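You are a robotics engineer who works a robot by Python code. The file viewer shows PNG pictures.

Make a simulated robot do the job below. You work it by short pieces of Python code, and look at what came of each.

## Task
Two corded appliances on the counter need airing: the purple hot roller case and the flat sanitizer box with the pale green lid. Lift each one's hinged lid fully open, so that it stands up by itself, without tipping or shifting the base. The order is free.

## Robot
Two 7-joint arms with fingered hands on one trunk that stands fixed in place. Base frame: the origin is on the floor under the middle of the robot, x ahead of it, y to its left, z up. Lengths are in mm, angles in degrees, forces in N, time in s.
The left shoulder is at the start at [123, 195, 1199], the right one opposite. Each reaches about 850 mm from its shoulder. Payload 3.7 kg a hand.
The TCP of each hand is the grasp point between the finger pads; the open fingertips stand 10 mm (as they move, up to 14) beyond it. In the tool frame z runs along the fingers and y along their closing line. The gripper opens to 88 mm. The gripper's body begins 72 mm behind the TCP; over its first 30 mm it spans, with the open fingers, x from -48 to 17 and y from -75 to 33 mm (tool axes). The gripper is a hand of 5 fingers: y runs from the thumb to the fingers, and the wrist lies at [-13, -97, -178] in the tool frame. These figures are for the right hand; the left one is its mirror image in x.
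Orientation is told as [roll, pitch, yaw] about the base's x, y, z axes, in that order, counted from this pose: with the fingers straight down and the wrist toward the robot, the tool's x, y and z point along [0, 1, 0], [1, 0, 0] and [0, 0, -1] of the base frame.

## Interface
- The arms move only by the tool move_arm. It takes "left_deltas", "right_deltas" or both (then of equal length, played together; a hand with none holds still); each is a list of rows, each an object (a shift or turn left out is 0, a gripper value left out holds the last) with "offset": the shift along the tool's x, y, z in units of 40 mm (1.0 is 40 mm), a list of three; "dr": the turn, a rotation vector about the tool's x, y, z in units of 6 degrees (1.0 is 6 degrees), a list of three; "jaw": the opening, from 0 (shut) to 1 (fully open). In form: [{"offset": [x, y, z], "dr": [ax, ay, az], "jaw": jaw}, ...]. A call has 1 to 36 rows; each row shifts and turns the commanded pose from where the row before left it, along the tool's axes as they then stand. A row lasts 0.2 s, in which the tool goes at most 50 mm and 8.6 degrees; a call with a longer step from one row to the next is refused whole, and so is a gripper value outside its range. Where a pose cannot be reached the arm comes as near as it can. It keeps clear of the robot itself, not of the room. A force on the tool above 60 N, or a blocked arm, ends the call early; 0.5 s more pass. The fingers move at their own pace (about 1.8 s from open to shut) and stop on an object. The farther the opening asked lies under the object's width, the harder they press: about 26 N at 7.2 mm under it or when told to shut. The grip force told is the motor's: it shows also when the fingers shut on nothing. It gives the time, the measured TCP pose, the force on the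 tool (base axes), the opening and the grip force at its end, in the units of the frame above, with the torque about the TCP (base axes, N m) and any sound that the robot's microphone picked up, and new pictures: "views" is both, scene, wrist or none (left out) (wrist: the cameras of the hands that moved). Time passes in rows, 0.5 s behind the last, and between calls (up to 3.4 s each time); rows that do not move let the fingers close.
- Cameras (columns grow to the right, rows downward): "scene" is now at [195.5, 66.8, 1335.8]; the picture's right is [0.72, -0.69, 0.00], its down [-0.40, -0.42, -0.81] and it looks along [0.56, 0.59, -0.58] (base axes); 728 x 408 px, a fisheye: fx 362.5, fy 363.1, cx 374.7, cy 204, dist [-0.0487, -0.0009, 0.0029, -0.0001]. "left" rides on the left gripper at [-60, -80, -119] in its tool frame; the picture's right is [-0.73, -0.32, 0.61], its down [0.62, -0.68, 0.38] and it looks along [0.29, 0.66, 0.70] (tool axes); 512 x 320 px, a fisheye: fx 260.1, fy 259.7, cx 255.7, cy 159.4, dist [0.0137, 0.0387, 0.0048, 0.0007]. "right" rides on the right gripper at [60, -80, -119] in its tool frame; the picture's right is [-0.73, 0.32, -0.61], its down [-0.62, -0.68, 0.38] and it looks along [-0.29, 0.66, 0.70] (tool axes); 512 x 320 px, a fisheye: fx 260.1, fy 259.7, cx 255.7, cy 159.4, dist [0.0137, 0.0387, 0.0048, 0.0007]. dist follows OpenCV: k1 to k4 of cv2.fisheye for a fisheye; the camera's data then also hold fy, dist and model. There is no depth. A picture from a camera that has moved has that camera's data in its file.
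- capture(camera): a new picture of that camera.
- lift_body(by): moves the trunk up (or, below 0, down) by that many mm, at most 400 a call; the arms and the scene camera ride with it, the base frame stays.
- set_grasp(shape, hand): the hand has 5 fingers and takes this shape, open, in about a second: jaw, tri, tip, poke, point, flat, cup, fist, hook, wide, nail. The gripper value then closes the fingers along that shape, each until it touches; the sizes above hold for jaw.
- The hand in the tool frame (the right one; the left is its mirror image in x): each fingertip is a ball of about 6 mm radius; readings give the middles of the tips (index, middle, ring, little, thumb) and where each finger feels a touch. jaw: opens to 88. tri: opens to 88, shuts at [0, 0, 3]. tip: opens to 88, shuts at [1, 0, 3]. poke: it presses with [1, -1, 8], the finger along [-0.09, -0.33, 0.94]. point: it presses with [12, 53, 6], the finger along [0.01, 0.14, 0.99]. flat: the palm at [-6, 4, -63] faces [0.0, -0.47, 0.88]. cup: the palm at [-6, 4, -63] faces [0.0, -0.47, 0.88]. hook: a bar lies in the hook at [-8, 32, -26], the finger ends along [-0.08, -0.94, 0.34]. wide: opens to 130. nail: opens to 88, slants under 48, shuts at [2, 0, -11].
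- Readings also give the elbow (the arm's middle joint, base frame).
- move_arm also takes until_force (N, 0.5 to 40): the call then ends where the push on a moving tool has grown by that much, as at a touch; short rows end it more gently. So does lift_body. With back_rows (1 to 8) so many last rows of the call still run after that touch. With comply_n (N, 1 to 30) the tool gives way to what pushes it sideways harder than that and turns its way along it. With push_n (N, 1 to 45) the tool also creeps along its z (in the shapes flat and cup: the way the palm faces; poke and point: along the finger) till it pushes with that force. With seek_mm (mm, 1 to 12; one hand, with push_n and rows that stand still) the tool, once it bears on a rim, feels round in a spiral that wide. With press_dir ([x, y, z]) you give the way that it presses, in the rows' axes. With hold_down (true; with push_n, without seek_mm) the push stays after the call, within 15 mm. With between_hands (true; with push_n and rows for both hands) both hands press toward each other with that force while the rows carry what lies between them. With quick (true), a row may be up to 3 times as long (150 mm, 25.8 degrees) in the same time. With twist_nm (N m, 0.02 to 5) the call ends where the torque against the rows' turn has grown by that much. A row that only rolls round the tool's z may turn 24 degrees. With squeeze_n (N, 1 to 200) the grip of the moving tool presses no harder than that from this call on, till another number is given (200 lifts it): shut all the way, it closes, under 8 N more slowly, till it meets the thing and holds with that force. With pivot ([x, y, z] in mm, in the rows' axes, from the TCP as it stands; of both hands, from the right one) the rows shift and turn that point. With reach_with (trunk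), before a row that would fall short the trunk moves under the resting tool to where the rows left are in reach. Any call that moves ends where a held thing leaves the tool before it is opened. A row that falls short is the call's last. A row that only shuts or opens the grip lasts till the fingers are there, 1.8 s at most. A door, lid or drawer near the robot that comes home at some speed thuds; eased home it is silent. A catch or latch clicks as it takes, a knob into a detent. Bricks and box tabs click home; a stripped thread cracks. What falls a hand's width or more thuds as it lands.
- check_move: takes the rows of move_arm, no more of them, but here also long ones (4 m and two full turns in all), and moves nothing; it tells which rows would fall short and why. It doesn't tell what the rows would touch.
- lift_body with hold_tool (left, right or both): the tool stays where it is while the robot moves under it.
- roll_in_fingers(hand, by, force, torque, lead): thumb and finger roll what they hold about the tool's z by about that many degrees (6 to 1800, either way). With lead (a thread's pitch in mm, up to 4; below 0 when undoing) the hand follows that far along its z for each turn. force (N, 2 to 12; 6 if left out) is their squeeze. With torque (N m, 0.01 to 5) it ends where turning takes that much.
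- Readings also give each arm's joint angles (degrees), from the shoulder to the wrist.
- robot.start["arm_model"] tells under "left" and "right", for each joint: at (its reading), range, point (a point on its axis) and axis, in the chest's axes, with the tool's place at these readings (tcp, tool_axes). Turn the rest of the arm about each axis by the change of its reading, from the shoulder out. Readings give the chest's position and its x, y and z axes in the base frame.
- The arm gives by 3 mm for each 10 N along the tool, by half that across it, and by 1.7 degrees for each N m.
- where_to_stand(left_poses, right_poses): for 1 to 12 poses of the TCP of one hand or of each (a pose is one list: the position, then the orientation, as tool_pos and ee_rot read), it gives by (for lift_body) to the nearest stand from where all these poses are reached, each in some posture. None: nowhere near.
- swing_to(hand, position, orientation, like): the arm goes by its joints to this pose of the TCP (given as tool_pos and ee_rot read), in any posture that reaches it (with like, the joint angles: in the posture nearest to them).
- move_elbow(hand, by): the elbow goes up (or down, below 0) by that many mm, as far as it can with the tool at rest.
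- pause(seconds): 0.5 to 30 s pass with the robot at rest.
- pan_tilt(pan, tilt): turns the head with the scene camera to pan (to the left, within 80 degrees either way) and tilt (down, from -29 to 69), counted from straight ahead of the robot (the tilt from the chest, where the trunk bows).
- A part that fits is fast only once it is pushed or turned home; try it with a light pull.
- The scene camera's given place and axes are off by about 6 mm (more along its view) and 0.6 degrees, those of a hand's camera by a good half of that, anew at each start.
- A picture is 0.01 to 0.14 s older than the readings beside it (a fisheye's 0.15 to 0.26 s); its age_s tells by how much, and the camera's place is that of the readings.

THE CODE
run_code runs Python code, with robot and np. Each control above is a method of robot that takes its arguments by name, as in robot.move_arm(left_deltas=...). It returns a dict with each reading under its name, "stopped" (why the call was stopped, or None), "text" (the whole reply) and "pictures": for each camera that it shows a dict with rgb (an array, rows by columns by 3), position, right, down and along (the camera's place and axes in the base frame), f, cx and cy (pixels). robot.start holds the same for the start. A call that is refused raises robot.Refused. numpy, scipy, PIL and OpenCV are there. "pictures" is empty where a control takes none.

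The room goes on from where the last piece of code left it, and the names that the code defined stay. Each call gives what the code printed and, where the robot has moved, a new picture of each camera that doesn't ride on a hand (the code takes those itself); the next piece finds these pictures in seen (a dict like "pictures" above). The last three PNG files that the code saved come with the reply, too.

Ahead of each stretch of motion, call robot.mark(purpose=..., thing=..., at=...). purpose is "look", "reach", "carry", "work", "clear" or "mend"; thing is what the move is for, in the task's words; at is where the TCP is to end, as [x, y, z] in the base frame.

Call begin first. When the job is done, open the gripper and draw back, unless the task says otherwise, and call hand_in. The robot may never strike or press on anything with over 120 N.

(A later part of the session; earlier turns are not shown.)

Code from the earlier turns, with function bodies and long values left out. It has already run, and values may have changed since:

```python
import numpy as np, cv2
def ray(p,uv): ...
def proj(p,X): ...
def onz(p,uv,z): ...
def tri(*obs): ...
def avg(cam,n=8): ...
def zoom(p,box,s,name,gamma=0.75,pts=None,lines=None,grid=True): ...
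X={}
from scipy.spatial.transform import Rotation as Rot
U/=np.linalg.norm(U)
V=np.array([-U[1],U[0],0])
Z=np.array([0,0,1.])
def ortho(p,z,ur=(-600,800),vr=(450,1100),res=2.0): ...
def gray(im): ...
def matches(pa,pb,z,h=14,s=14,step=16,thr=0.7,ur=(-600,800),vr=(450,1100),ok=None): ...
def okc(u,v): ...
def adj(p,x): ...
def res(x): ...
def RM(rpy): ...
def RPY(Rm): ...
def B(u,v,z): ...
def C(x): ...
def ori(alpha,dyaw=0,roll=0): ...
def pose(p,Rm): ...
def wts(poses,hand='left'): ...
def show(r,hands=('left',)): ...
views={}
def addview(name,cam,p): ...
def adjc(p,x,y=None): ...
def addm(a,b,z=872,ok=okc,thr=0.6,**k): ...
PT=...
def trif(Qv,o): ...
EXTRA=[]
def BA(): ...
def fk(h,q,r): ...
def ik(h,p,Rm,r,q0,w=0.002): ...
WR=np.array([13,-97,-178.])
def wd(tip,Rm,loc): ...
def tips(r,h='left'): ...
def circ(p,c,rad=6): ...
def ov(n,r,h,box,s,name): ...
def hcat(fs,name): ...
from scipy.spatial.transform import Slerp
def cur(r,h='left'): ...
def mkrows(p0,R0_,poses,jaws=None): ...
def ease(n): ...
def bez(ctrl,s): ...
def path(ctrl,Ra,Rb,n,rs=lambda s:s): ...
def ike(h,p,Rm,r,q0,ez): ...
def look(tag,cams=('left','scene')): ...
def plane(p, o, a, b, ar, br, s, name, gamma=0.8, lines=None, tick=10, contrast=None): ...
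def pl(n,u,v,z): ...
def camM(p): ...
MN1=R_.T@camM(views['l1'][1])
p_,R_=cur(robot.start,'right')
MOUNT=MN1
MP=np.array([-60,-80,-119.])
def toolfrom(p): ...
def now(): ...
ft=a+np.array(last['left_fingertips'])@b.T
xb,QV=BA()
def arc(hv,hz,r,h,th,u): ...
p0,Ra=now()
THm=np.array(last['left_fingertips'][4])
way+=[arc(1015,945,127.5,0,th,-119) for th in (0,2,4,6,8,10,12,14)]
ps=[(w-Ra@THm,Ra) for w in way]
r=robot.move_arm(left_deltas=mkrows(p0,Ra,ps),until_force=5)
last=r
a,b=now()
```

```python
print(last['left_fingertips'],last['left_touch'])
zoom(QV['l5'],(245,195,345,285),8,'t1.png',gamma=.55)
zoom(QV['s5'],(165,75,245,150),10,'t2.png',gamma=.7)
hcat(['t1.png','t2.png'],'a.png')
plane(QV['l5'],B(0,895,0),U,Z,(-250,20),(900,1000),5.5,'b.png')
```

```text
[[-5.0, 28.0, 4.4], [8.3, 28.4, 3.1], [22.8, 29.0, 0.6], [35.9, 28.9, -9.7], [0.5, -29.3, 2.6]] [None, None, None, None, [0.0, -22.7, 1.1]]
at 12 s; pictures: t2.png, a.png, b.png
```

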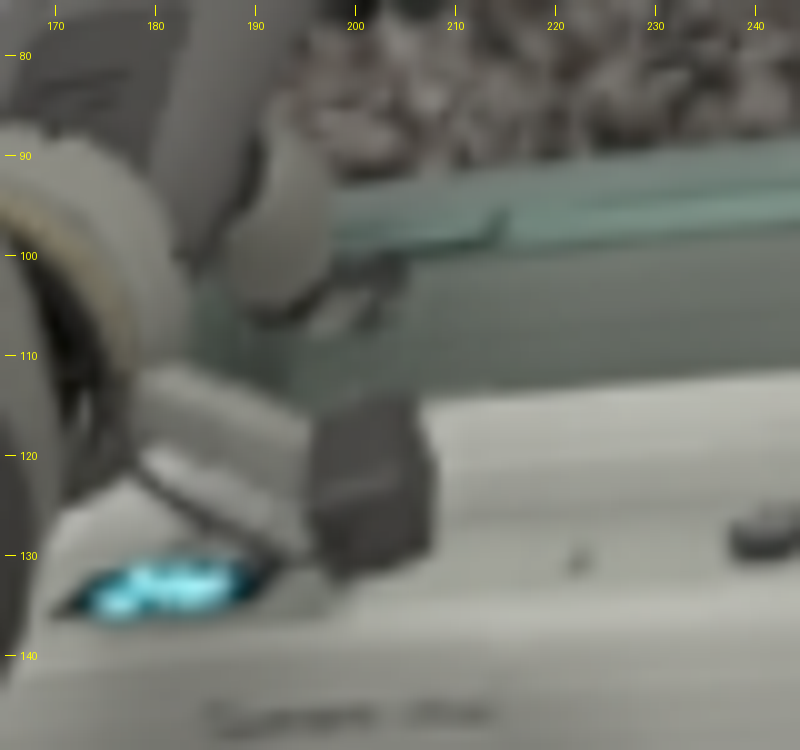

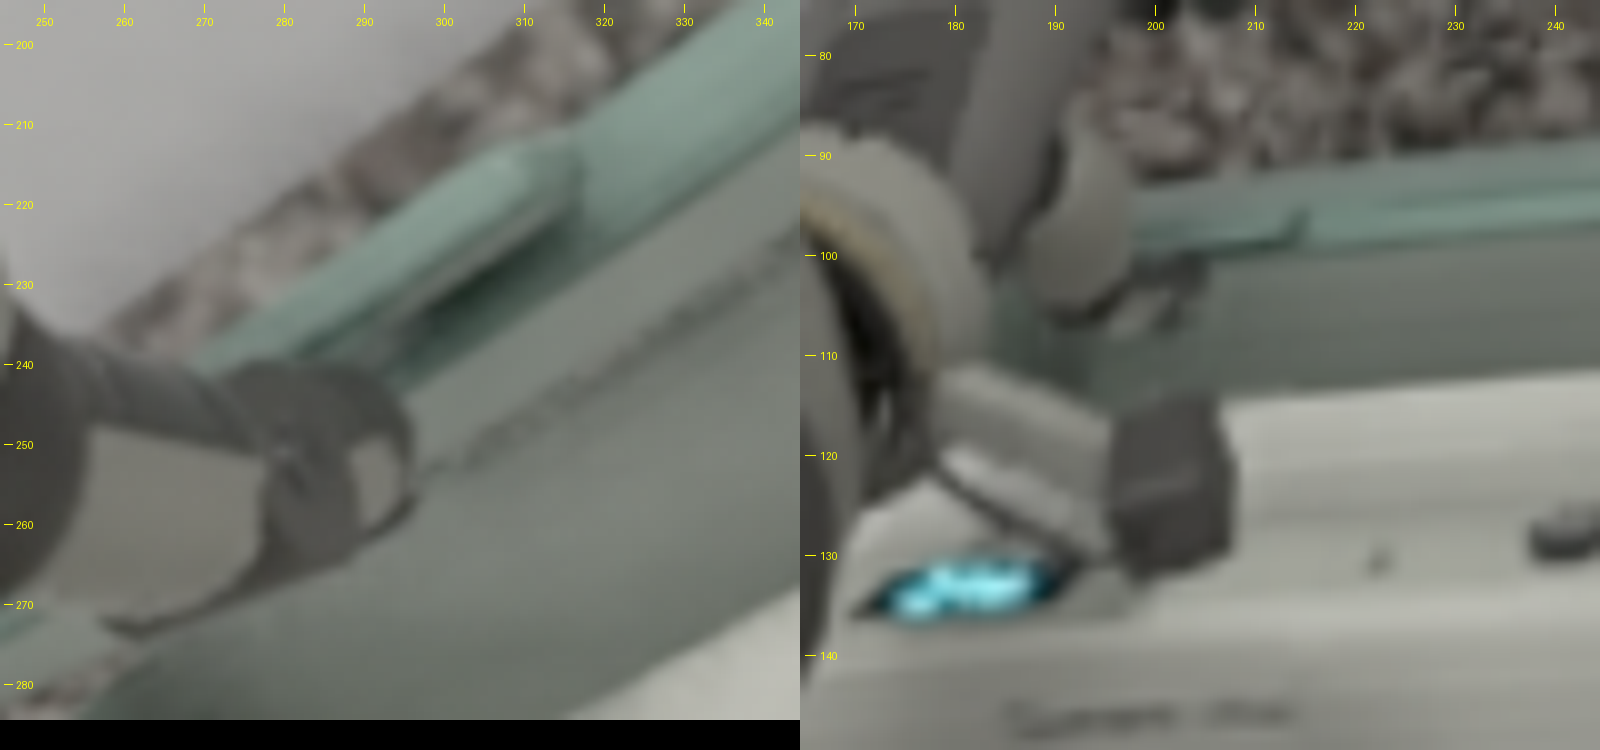

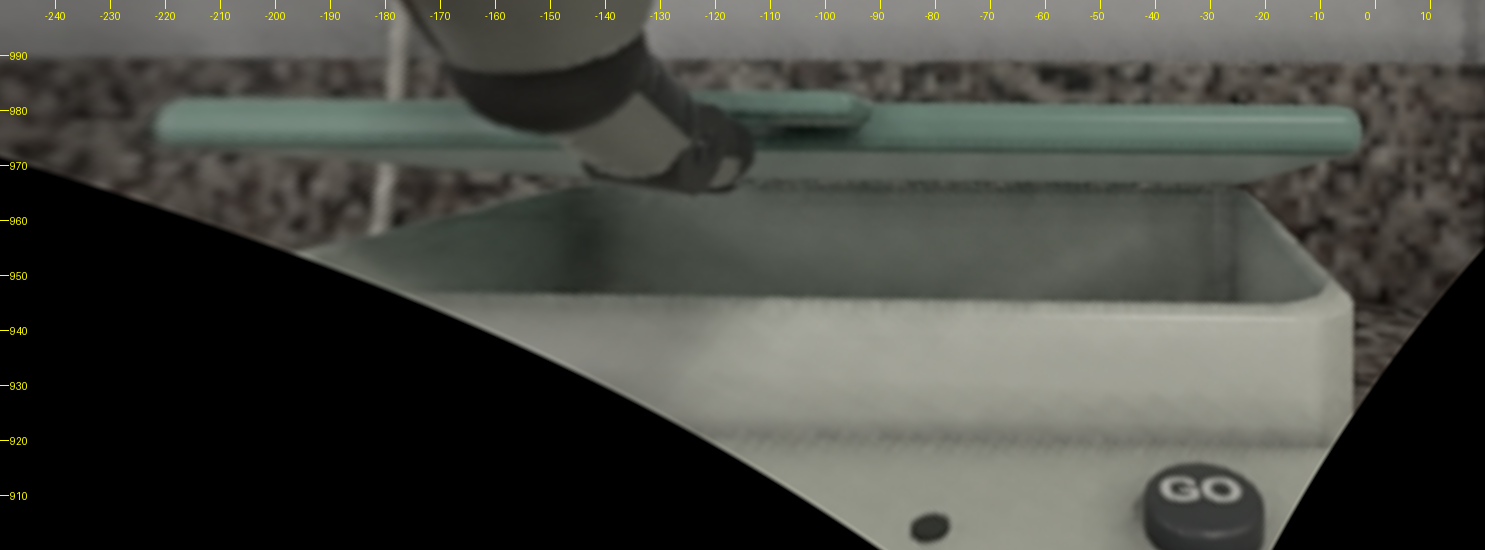

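```python
THm=np.array([0.3,-29,2.4])
p0,Ra=now();t0=p0+Ra@THm;c0=C(t0);th0=np.degrees(np.arctan2(c0[2]-945,1015-c0[1]));r0=np.hypot(c0[2]-945,1015-c0[1]);print(c0,th0,r0)
Rb=ori(24,2);sl=Slerp([0,1],Rot.from_matrix([Ra,Rb]))
ps=[]
for s in ease(12):
    Rm=sl(s).as_matrix();ps.append((arc(1015,945,r0+(125.3-r0)*min(1,s*3),0,th0+(72-th0)*s,-118)-Rm@THm,Rm))
robot.mark(purpose='work',thing='lid of the flat sanitizer box',at=[float(a) for a in ps[-1][0]])
r=robot.move_arm(left_deltas=mkrows(p0,Ra,ps));show(r);last=r;print(C(tips(r)[4]),r['left_fingertips'][4],r.get('left_touch'))
print([l for l in r['text'].split('\n') if 'sound' in l or 'heard' in l])
look('6')
a,b=now();print(C(a+b@THm))
zoom(QV['l6'],(0,0,512,320),3,'a.png',grid=False)
zoom(QV['s6'],(130,10,310,170),7,'b.png')
```

```text
[-118.5  891.1  973.2] 12.822253437920963 127.06868221556402
t 14.7 stopped: None
left tcp uvz [-121.5  986.  1091.2] rot [-0.9, -66.1, 49.3] F [ 0.5 -0.5 -0.2] T [-0.014  0.    -0.03 ] open 43.8 elbow [-231.1  498.5 1017.6] q [-29.7, 72.9, 83.1, 87.4, -13.3, -28.1, 91.4]
chest [228.3, 0.0, 1058.6] [[0.7528, 0.0, -0.6582], [0.0, 1.0, 0.0], [0.6582, 0.0, 0.7528]] [-74.0, 342.0]
[-121.5  976.5 1063.4] [0.5, -29.3, 2.6] None
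[]
[-120.3  977.8 1065.3]
at 15 s; pictures: scene, a.png, b.png
```

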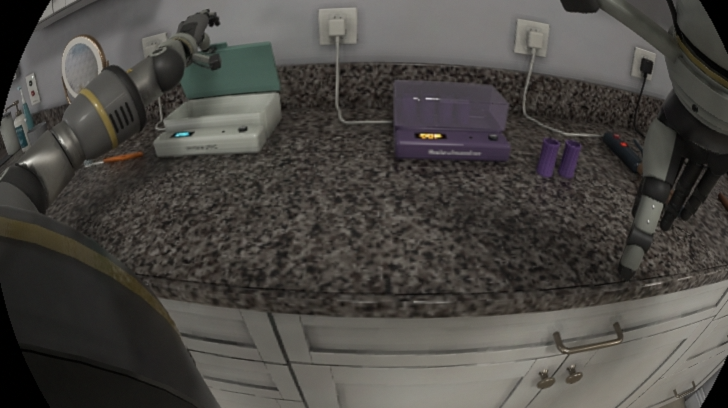

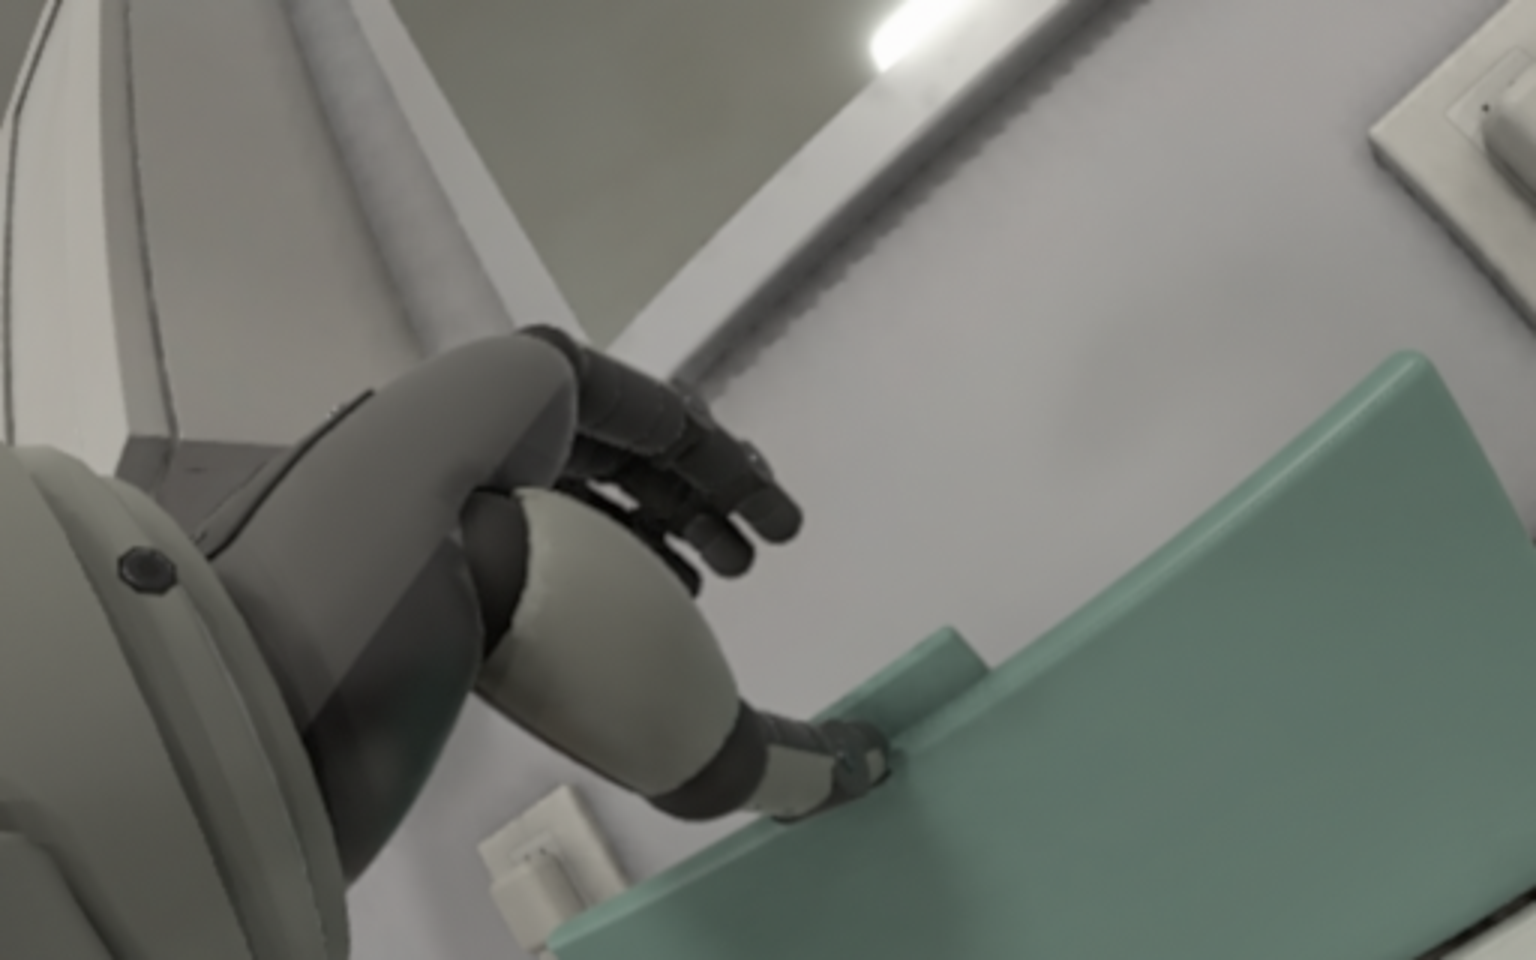

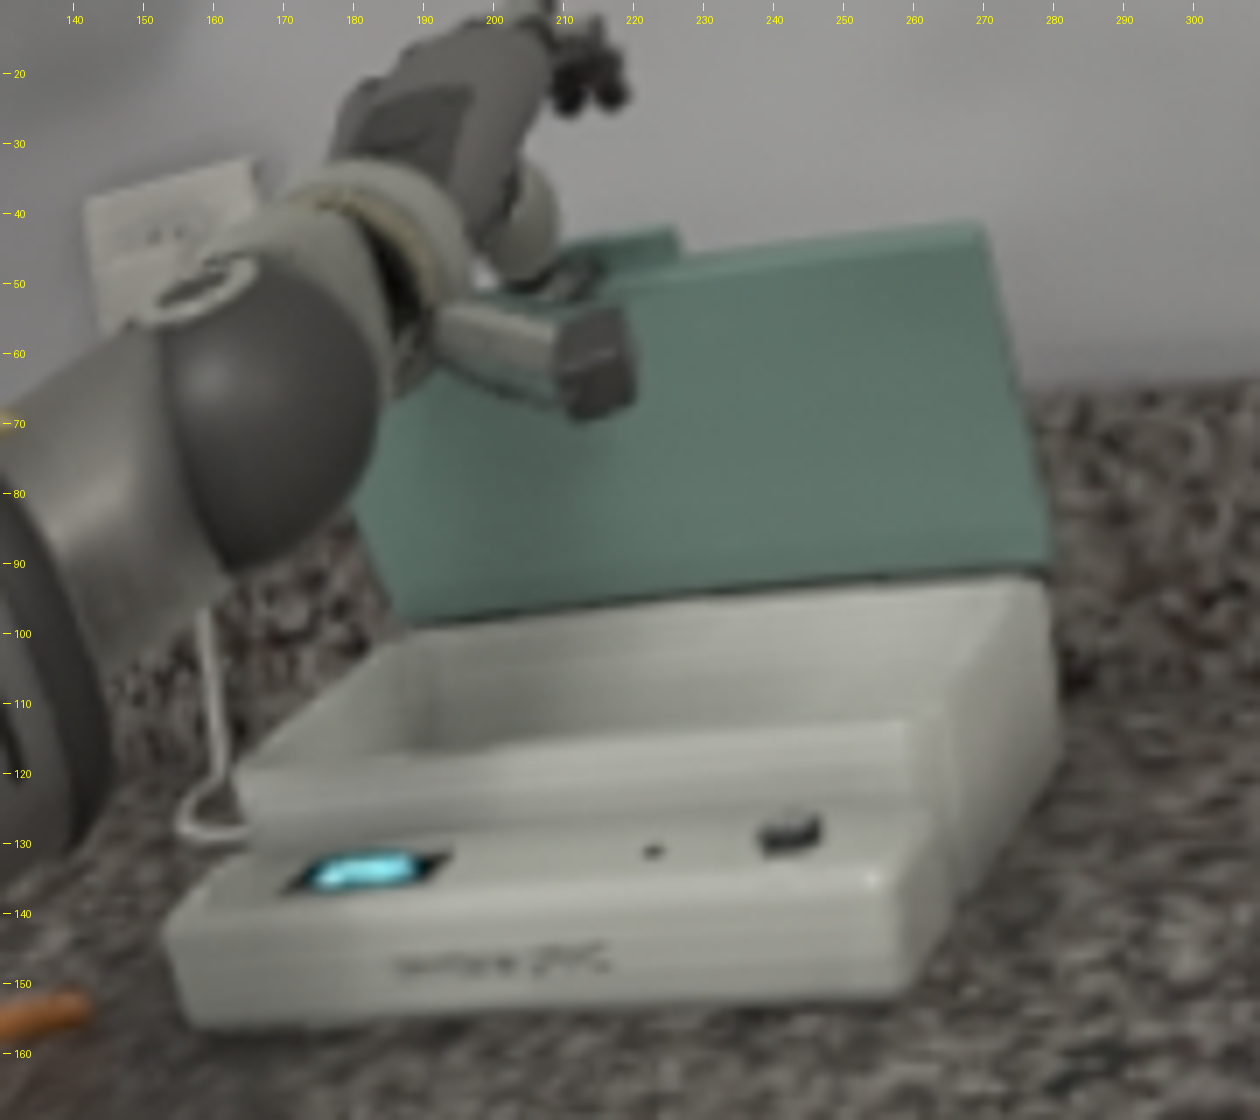

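```python
def thr(a,b,hv,hz):
    c0=C(a+b@THm);return np.degrees(np.arctan2(c0[2]-hz,hv-c0[1])),np.hypot(c0[2]-hz,hv-c0[1])
def extra(r): print([l for l in r['text'].split('\n') if not any(l.startswith(k) for k in('left_','right_','chest','trunk','head','clock'))],r.get('left_touch'))
p0,Ra=now();th0,r0=thr(p0,Ra,1015,945);print(th0,r0)
ths=[75,77.3,79.6,81.9,84.2,86.5,88.5,90.3,91.9,93.2,94.3,95.2,96,96.8,97.5]
ps=[(arc(1015,945,125.8,0,th,-119.5)-Ra@THm,Ra) for th in ths]
robot.mark(purpose='work',thing='lid of the flat sanitizer box',at=[float(a) for a in ps[-1][0]])
r=robot.move_arm(left_deltas=mkrows(p0,Ra,ps),until_force=1.6);show(r);last=r;extra(r)
look('7')
a,b=now();print(C(a+b@THm),thr(a,b,1015,945))
zoom(QV['l7'],(0,0,512,320),3,'a.png',grid=False)
zoom(QV['s7'],(130,10,310,170),7,'b.png')
```

```text
72.81698272545027 125.92033195636037
t 18.0 stopped: None
left tcp uvz [-119.  1039.2 1095.5] rot [-0.9, -66.1, 49.3] F [-0.1 -0.3 -1.1] T [-0.008 -0.049 -0.04 ] open 43.8 elbow [-196.2  539.8 1033.1] q [-26.3, 82.3, 78.2, 71.6, -18.8, -22.3, 98.6]
chest [228.3, 0.0, 1058.6] [[0.7529, 0.0, -0.6582], [0.0, 1.0, 0.0], [0.6582, 0.0, 0.7529]] [-74.0, 342.0]
["left joints allow a turn about the tool's z of: [90.0, -150.0]"] None
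[-119.4 1029.5 1068.6] (np.float64(96.69100897740509), np.float64(124.4476195031467))
at 18 s; pictures: scene, a.png, b.png
```

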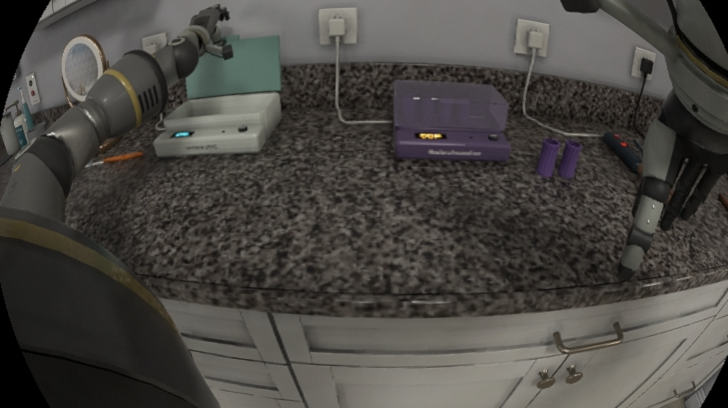

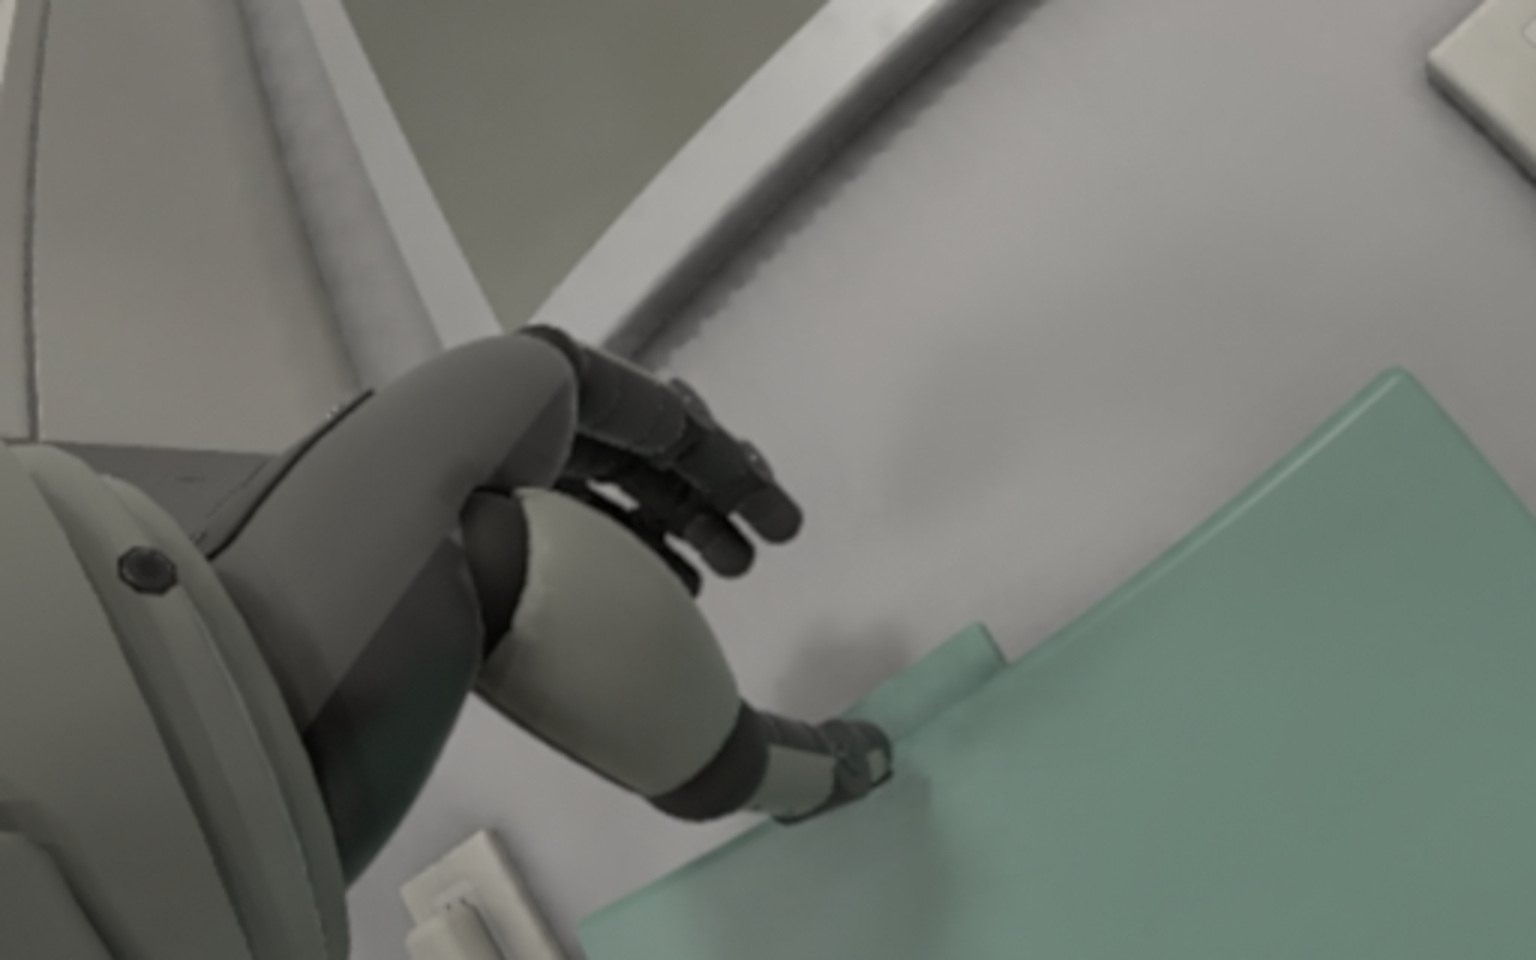

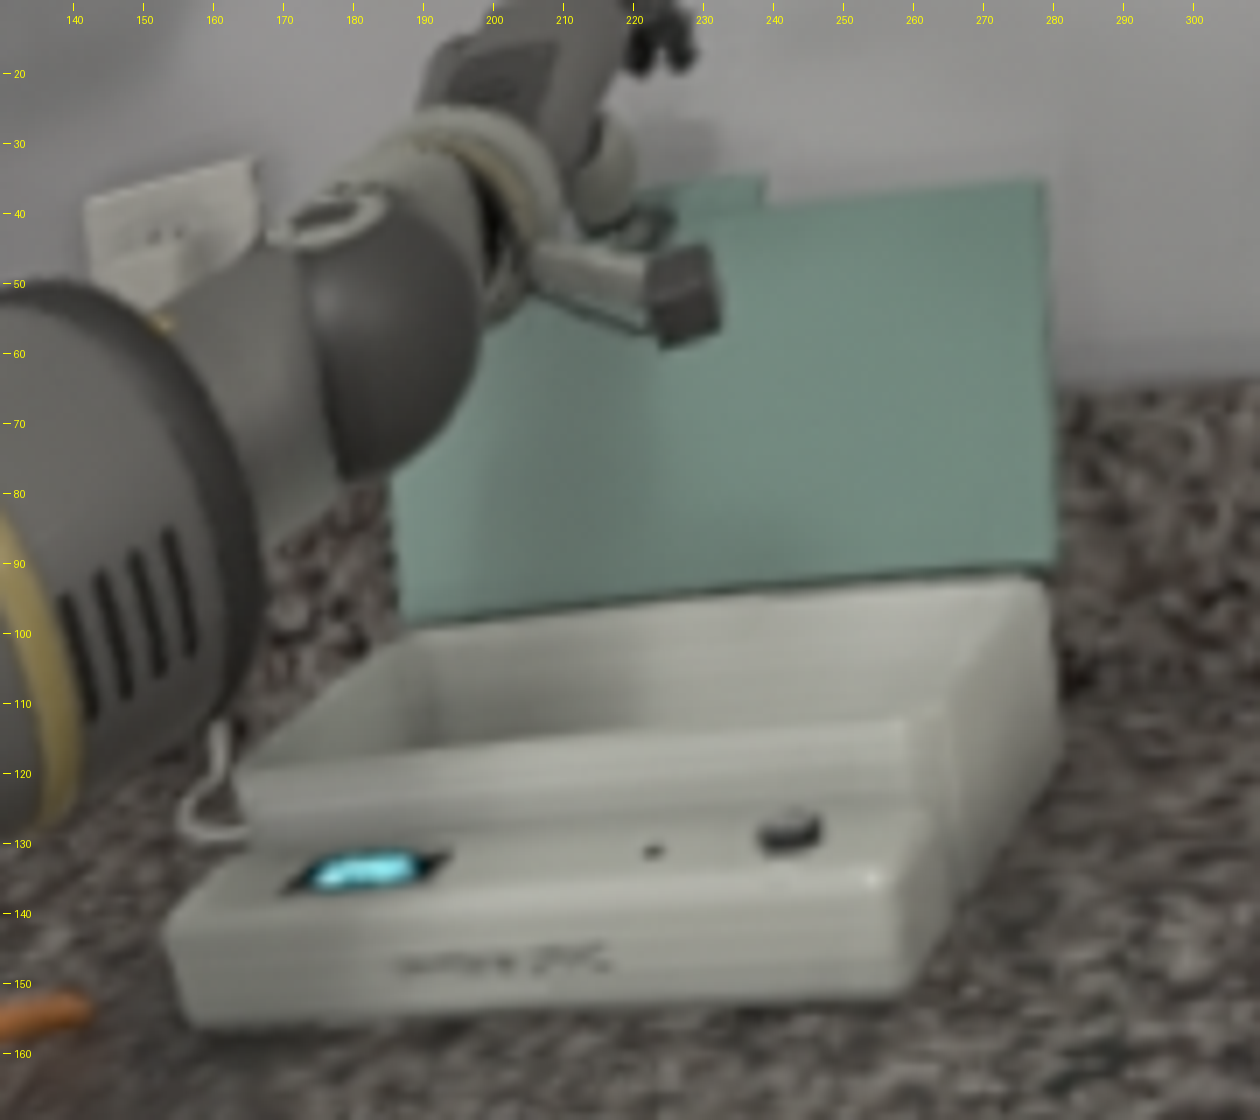

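```python
def t3(x,y): return (x/3-.33,y/3-.33)
for nm,o in [('cor6',{'l6':t3(1412,352),'s6':(269.8,41.7)}),('cor7',{'l7':t3(1400,368),'s7':(278.3,35.3)}),('tab6',{'l6':t3(950,628),'s6':(225.5,42.3)}),('tab7',{'l7':t3(980,622),'s7':(238.5,34.7)})]:
    x=trif(QV,o);c=C(x);hv=1015-(c[0]+119)*0.025;print(nm,c,np.degrees(np.arctan2(c[2]-945,hv-c[1])),np.hypot(c[2]-945,hv-c[1]),[np.round(proj(QV[n],x)-uv,1) for n,uv in o.items()])
# from the hand camera alone: known u of the corners
def onu(p,uv,u):
    d=ray(p,uv);return p['position']+d*(u-p['position']@U)/(d@U)
for n,uv,u in [('l6',t3(1412,352),0),('l7',t3(1400,368),0),('l6',t3(950,628),-94),('l7',t3(980,622),-94),('l6',t3(548,945),-236),('l7',t3(578,922),-236),('s6',(269.8,41.7),0),('s7',(278.3,35.3),0)]:
    print(n,u,C(onu(QV[n],uv,u)))
plane(QV['l7'],B(0,1040,0),U,Z,(-240,20),(980,1110),5.5,'a.png',contrast=(50,190))
```

```text
cor6 [1.0000e+00 9.8530e+02 1.0607e+03] 77.00538320808349 118.74081017072443 [array([0.8, 0.6]), array([-0. , -0.2])]
cor7 [   2.5 1048.  1063.2] 106.95571870165767 123.57160436868178 [array([0.2, 0.2]), array([-0. , -0.1])]
tab6 [ -88.8  971.2 1073.5] 71.48015275716088 135.51797675954285 [array([1.9, 0.1]), array([-0.4, -0.2])]
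tab7 [ -90.7 1053.2 1075.3] 106.62559269996734 135.98486517348167 [array([1.3, 0.2]), array([-0.3, -0.2])]
l6 0 [   0.   982.9 1061.4]
l7 0 [   0.  1041.4 1063.8]
l6 -94 [ -94.   987.  1074.6]
l7 -94 [ -94.  1064.2 1076. ]
l6 -236 [-236.   987.6 1061. ]
l7 -236 [-236.  1053.8 1065.3]
s6 0 [  -0.   988.9 1059.7]
s7 0 [   0.  1057.2 1061.8]
at 18 s; pictures: a.png
```

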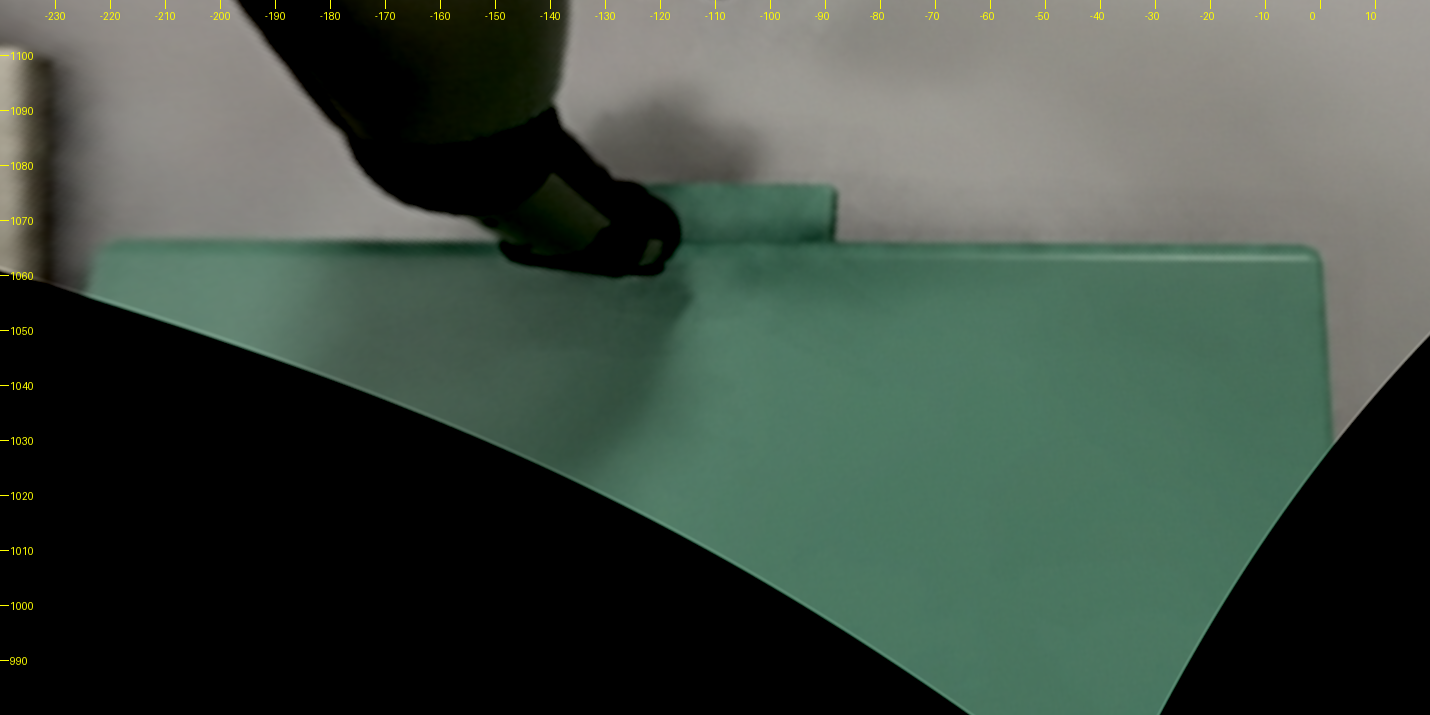

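```python
p=avg('left',6);d=np.abs(p['rgb']-views['l7'][1]['rgb']).mean(2);print('diff',d.mean(),np.percentile(d,99.9),C(p['position']),C(views['l7'][1]['position']))
q=dict(QV['l7']);q['rgb']=p['rgb'];plane(q,B(0,1040,0),U,Z,(-240,20),(980,1110),5.5,'a.png',contrast=(50,190))
print(last['left_joint angles'])
plane(QV['r1'],B(0,0,973),U,V,(230,450),(800,940),6,'b.png',contrast=(55,110))
plane(QV['s7'],B(0,864,0),U,Z,(220,450),(870,1020),6,'c.png',contrast=(40,110))
```

```text
diff 3.152942572699653 5.833333333333333 [ -53.9  900.4 1071.1] [ -53.9  900.4 1071.1]
[-26.3, 82.3, 78.2, 71.6, -18.8, -22.3, 98.6]
at 18 s; pictures: a.png, b.png, c.png
```

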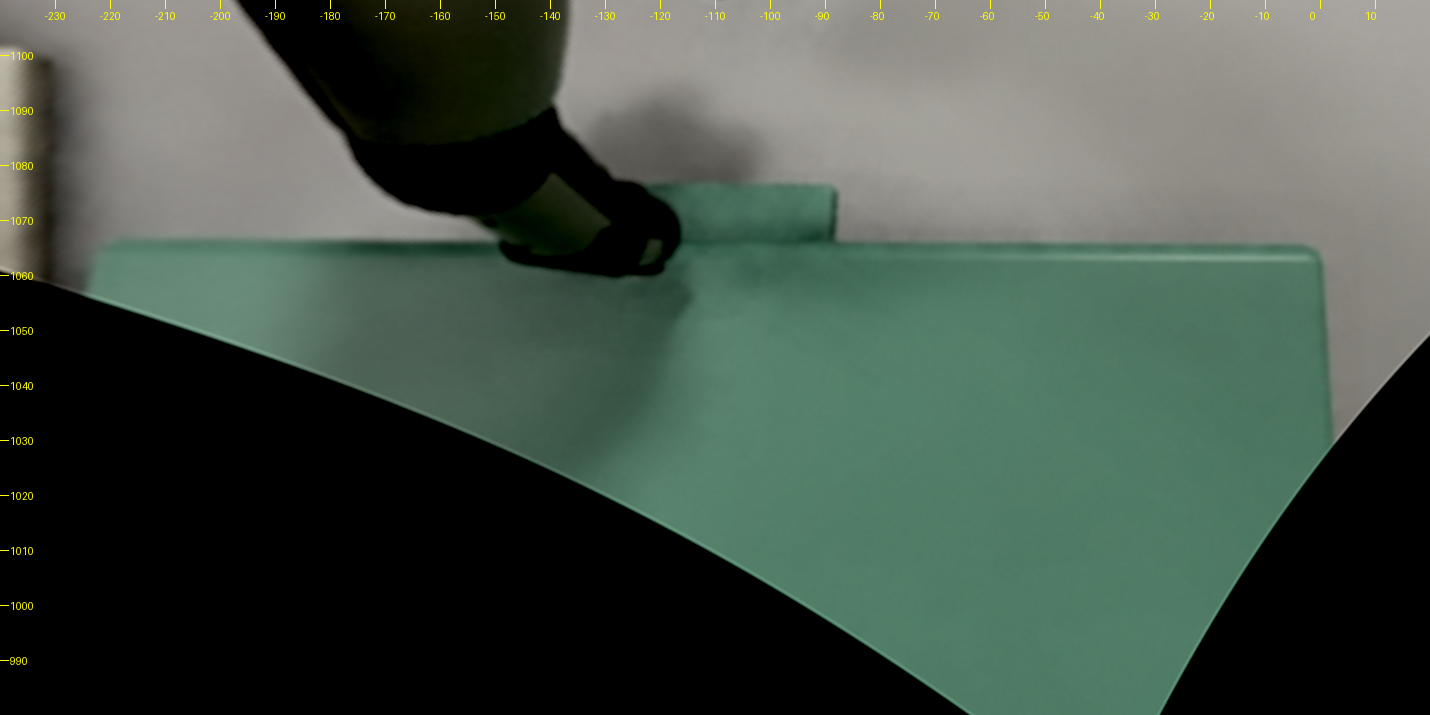

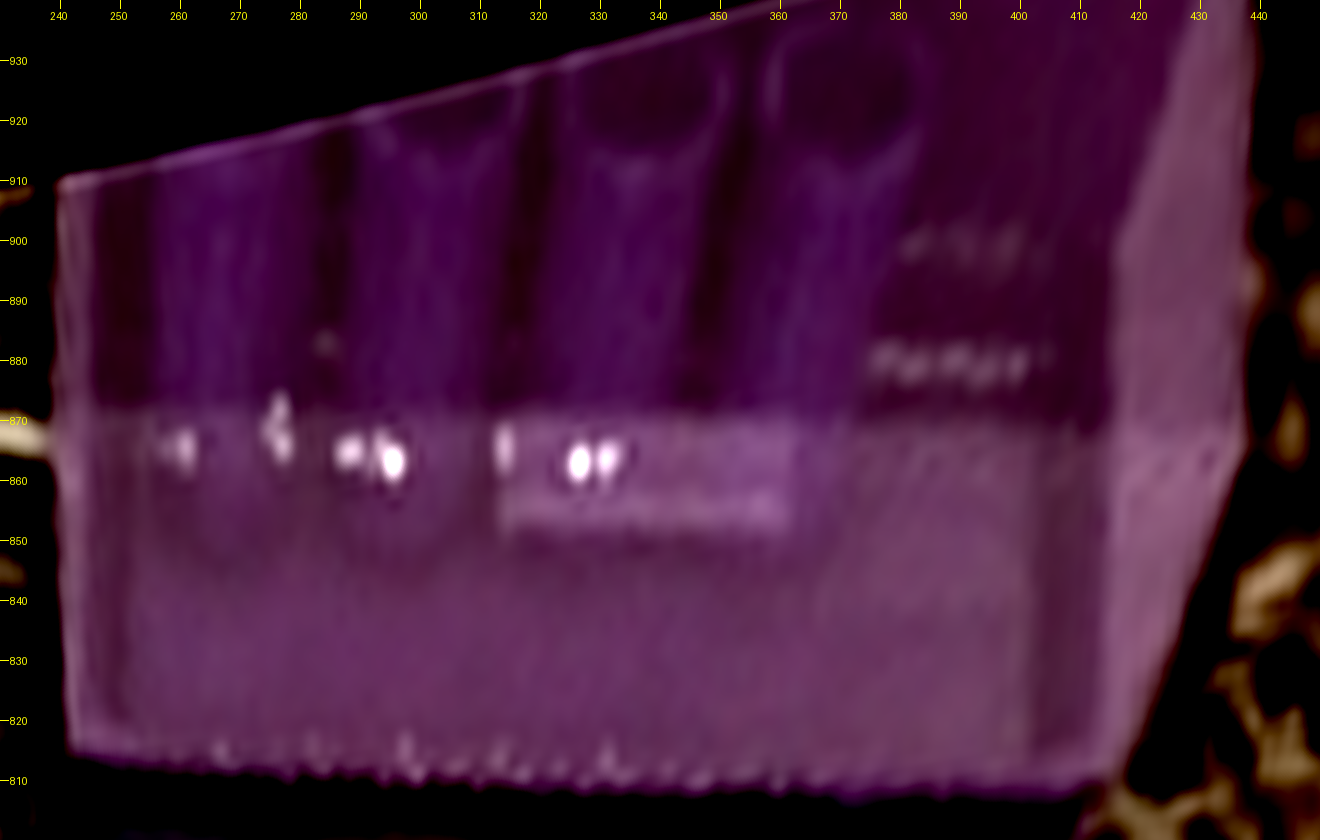

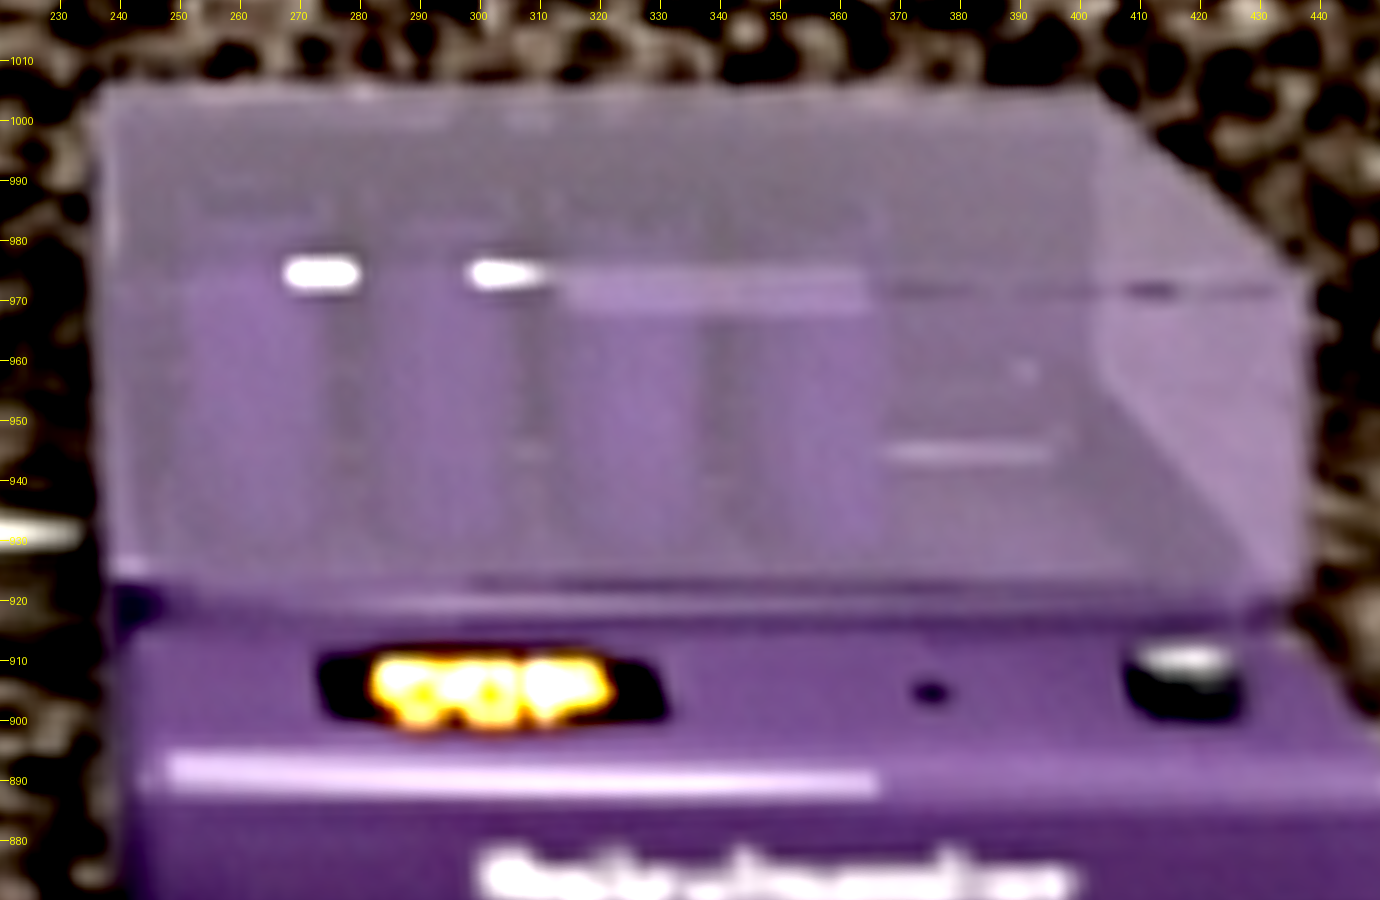

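```python
p0,Ra=now();Rp=ori(24,-12)
t0=p0+Ra@THm;tp=B(336,836,960)
ctrl=[t0,B(-110,860,1085),B(120,800,1060),B(320,760,965),tp]
def tpath(ctrl,Ra,Rb,n,loc):
    # even speed along the curve, eased at both ends
    ss=np.linspace(0,1,400);pp=np.array([bez(ctrl,s) for s in ss]);L=np.r_[0,np.cumsum(np.linalg.norm(np.diff(pp,axis=0),axis=1))]
    sl=Slerp([0,1],Rot.from_matrix([Ra,Rb]));out=[]
    for e in ease(n):
        Rm=sl(min(e,1)).as_matrix();out.append((bez(ctrl,np.interp(e*L[-1],L,ss))-Rm@loc,Rm))
    return out
ps=tpath(ctrl,Ra,Rp,21,THm);rows=mkrows(p0,Ra,ps)
print(max(np.linalg.norm(r['offset'])*40 for r in rows))
print(robot.check_move(left_deltas=rows)['text'])
q=np.array(last['left_joint angles'])
for p,Rm in ps:
    q,e=ik('left',p,Rm,last,q,0.02);print(np.round(q),round(e,1),'elb',C(fk('left',q,last)[2][3]),'wr',C(p+Rm@WR),'th',C(p+Rm@THm))
for th in range(0,91,15):
    p=arc(970,922,111.5,44,th,337)-Rp@THm;q,e=ik('left',p,Rp,last,q,0.02);print(th,np.round(q),round(e,1),'elb',C(fk('left',q,last)[2][3]),'th',C(p+Rp@THm))
```

```text
44.179653247157674
every row is in reach
left fingertips at the last pose, as now bent (base frame): [[844.0, 380.0, 1013.0], [835.0, 391.0, 1013.0], [826.0, 402.0, 1015.0], [811.0, 408.0, 1020.0], [822.0, 371.0, 961.0]]
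[-26.  81.  79.  73. -18. -22.  97.] 0.0 elb [-201.4  538.6 1032.3] wr [-124.4  833.4 1079.5] th [-119.2 1026.2 1068.9]
[-27.  80.  80.  76. -16. -23.  95.] 0.0 elb [-207.8  531.4 1029.3] wr [-124.2  823.7 1080.3] th [-118.2 1016.5 1069.8]
[-28.  77.  82.  81. -14. -25.  92.] 0.0 elb [-217.2  520.1 1025.3] wr [-122.6  808.  1081.6] th [-115.2 1000.8 1071. ]
[-29.  74.  84.  87. -11. -28.  89.] 0.0 elb [-227.9  505.9 1021.2] wr [-117.8  787.1 1082.8] th [-108.6  979.8 1072.2]
[-30.  71.  85.  94.  -9. -31.  87.] 0.0 elb [-237.8  491.  1017.4] wr [-107.9  762.7 1083.4] th [ -96.5  955.3 1072.7]
[-31.  68.  86. 102.  -8. -35.  86.] 0.0 elb [-245.2  478.5 1014.2] wr [ -91.6  736.8 1082.7] th [ -77.5  929.2 1072. ]
[-31.  67.  85. 110.  -8. -40.  85.] 0.0 elb [-249.2  471.2 1012. ] wr [ -68.8  711.6 1080.3] th [ -51.8  903.7 1069.6]
[-31.  67.  84. 116.  -8. -46.  86.] 0.0 elb [-249.2  471.  1011.5] wr [ -40.4  688.4 1075.9] th [ -20.2  880.2 1065.2]
[-32.  68.  82. 122.  -9. -53.  87.] 0.0 elb [-244.8  479.1 1013.5] wr [  -7.8  667.9 1069.6] th [  15.8  859.4 1058.8]
[-32.  72.  80. 127. -11. -60.  88.] 0.0 elb [-235.1  495.1 1018.5] wr [  27.5  650.5 1061.5] th [  54.6  841.5 1050.6]
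[-33.  77.  78. 130. -13. -67.  90.] 0.0 elb [-219.1  517.8 1026.2] wr [  64.2  636.2 1051.9] th [  94.9  826.7 1041. ]
[-34.  83.  75. 131. -15. -74.  93.] 0.0 elb [-196.1  544.2 1035.3] wr [ 101.1  625.  1041.1] th [ 135.4  814.8 1030.1]
[-36.  90.  74. 131. -16. -80.  95.] 0.0 elb [-167.1  570.5 1043.8] wr [ 137.2  616.9 1029.5] th [ 174.8  806.1 1018.5]
[-38.  97.  73. 129. -17. -85.  97.] 0.0 elb [-134.4  593.4 1049.9] wr [ 171.4  611.9 1017.6] th [ 212.2  800.5 1006.6]
[-40. 103.  72. 126. -17. -89.  99.] 0.0 elb [-101.7  611.1 1053.1] wr [ 202.8  610.3 1005.9] th [246.5 798.1 994.7]
[-41. 109.  72. 123. -17. -90. 101.] 0.0 elb [ -71.7  623.5 1053.8] wr [230.5 612.  994.8] th [276.7 799.3 983.6]
[-43. 114.  72. 118. -17. -90. 103.] 0.0 elb [ -46.8  631.4 1052.8] wr [253.5 617.6 985. ] th [301.9 804.3 973.8]
[-44. 117.  72. 114. -17. -89. 104.] 0.0 elb [ -28.7  635.8 1051.3] wr [270.3 626.8 977.5] th [320.5 813.1 966.3]
[-44. 119.  72. 111. -17. -88. 105.] 0.0 elb [ -18.6  637.8 1050.2] wr [279.8 638.2 973.1] th [331.2 824.1 961.8]
[-45. 119.  72. 109. -17. -86. 106.] 0.0 elb [ -14.9  638.5 1049.8] wr [283.  647.1 971.5] th [335.2 832.8 960.3]
[-45. 119.  72. 108. -17. -85. 106.] 0.0 elb [ -14.2  638.6 1049.8] wr [283.6 650.4 971.3] th [336. 836. 960.]
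0 [-44. 120.  72. 104. -17. -81. 107.] 0.0 elb [ -12.4  638.9 1052. ] th [337.  858.5 966. ]
15 [-41. 119.  73. 101. -14. -77. 104.] 0.0 elb [ -14.2  638.3 1061.3] th [337.  873.7 993.4]
30 [-39. 120.  74.  97. -13. -73. 103.] 0.0 elb [ -12.2  638.1 1068.7] th [ 337.   895.4 1015.9]
45 [-38. 121.  75.  91. -12. -67. 103.] 0.0 elb [  -6.   638.7 1073.8] th [ 337.   922.3 1032. ]
60 [-38. 123.  75.  83. -11. -62. 103.] 0.0 elb [   4.8  639.8 1076.2] th [ 337.   952.4 1040.6]
75 [-39. 125.  75.  74. -12. -56. 105.] 0.0 elb [  20.3  641.3 1075.3] th [ 337.   983.6 1041.1]
90 [-41. 129.  75.  64. -14. -50. 109.] 0.0 elb [  40.2  642.3 1070.3] th [ 337.  1014.  1033.5]
at 18 s; pictures: scene
```

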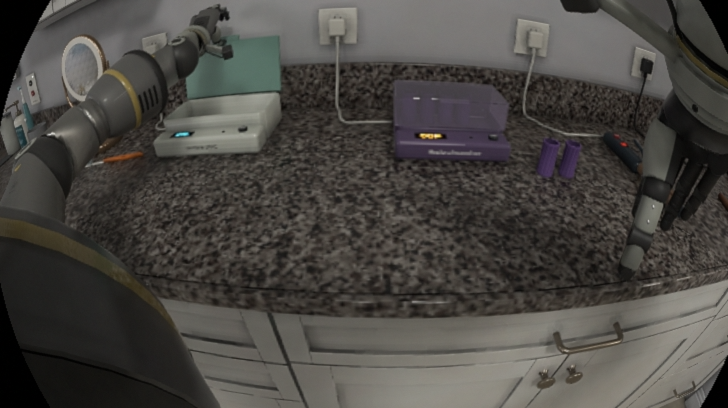

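```python
Rp=ori(25,-20)
ctrl=[t0,B(-105,870,1085),B(120,810,1060),B(315,770,965),B(336,834,960)]
ps=tpath(ctrl,Ra,Rp,21,THm);rows=mkrows(p0,Ra,ps)
c=robot.check_move(left_deltas=rows);print(c['text'][:60])
assert 'every row is in reach' in c['text']
robot.mark(purpose='reach',thing='lid of the purple hot roller case',at=[float(a) for a in ps[-1][0]])
r=robot.move_arm(left_deltas=rows);show(r);last=r;extra(r)
look('8')
a,b=now();print(C(a+b@THm),r['left_fingertips'][4])
zoom(QV['l8'],(0,0,512,320),3,'a.png',grid=False,pts=[proj(QV['l8'],X[k]) for k in X if k[0]=='p'],lines=[circ(QV['l8'],a+b@THm)])
plane(QV['l8'],B(0,866,0),U,Z,(225,450),(890,1000),6.5,'b.png',contrast=(30,130))
```

```text
every row is in reach
left fingertips at the last pose, as n
t 22.7 stopped: None
left tcp uvz [338.7 842.3 987.3] rot [-0.8, -65.0, 26.7] F [-0.1 -0.4 -0.6] T [-0.028  0.015  0.01 ] open 43.8 elbow [ -42.9  633.3 1046.2] q [-45.8, 114.5, 73.9, 110.1, -20.0, -74.5, 107.6]
chest [228.0, 0.0, 1059.0] [[0.7536, 0.0, -0.6573], [0.0, 1.0, 0.0], [0.6573, 0.0, 0.7536]] [-74.0, 342.0]
["left joints allow a turn about the tool's z of: [120.0, -100.0]"] None
[334.9 834.6 962.1] [0.5, -29.3, 2.6]
at 23 s; pictures: scene, a.png, b.png
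```

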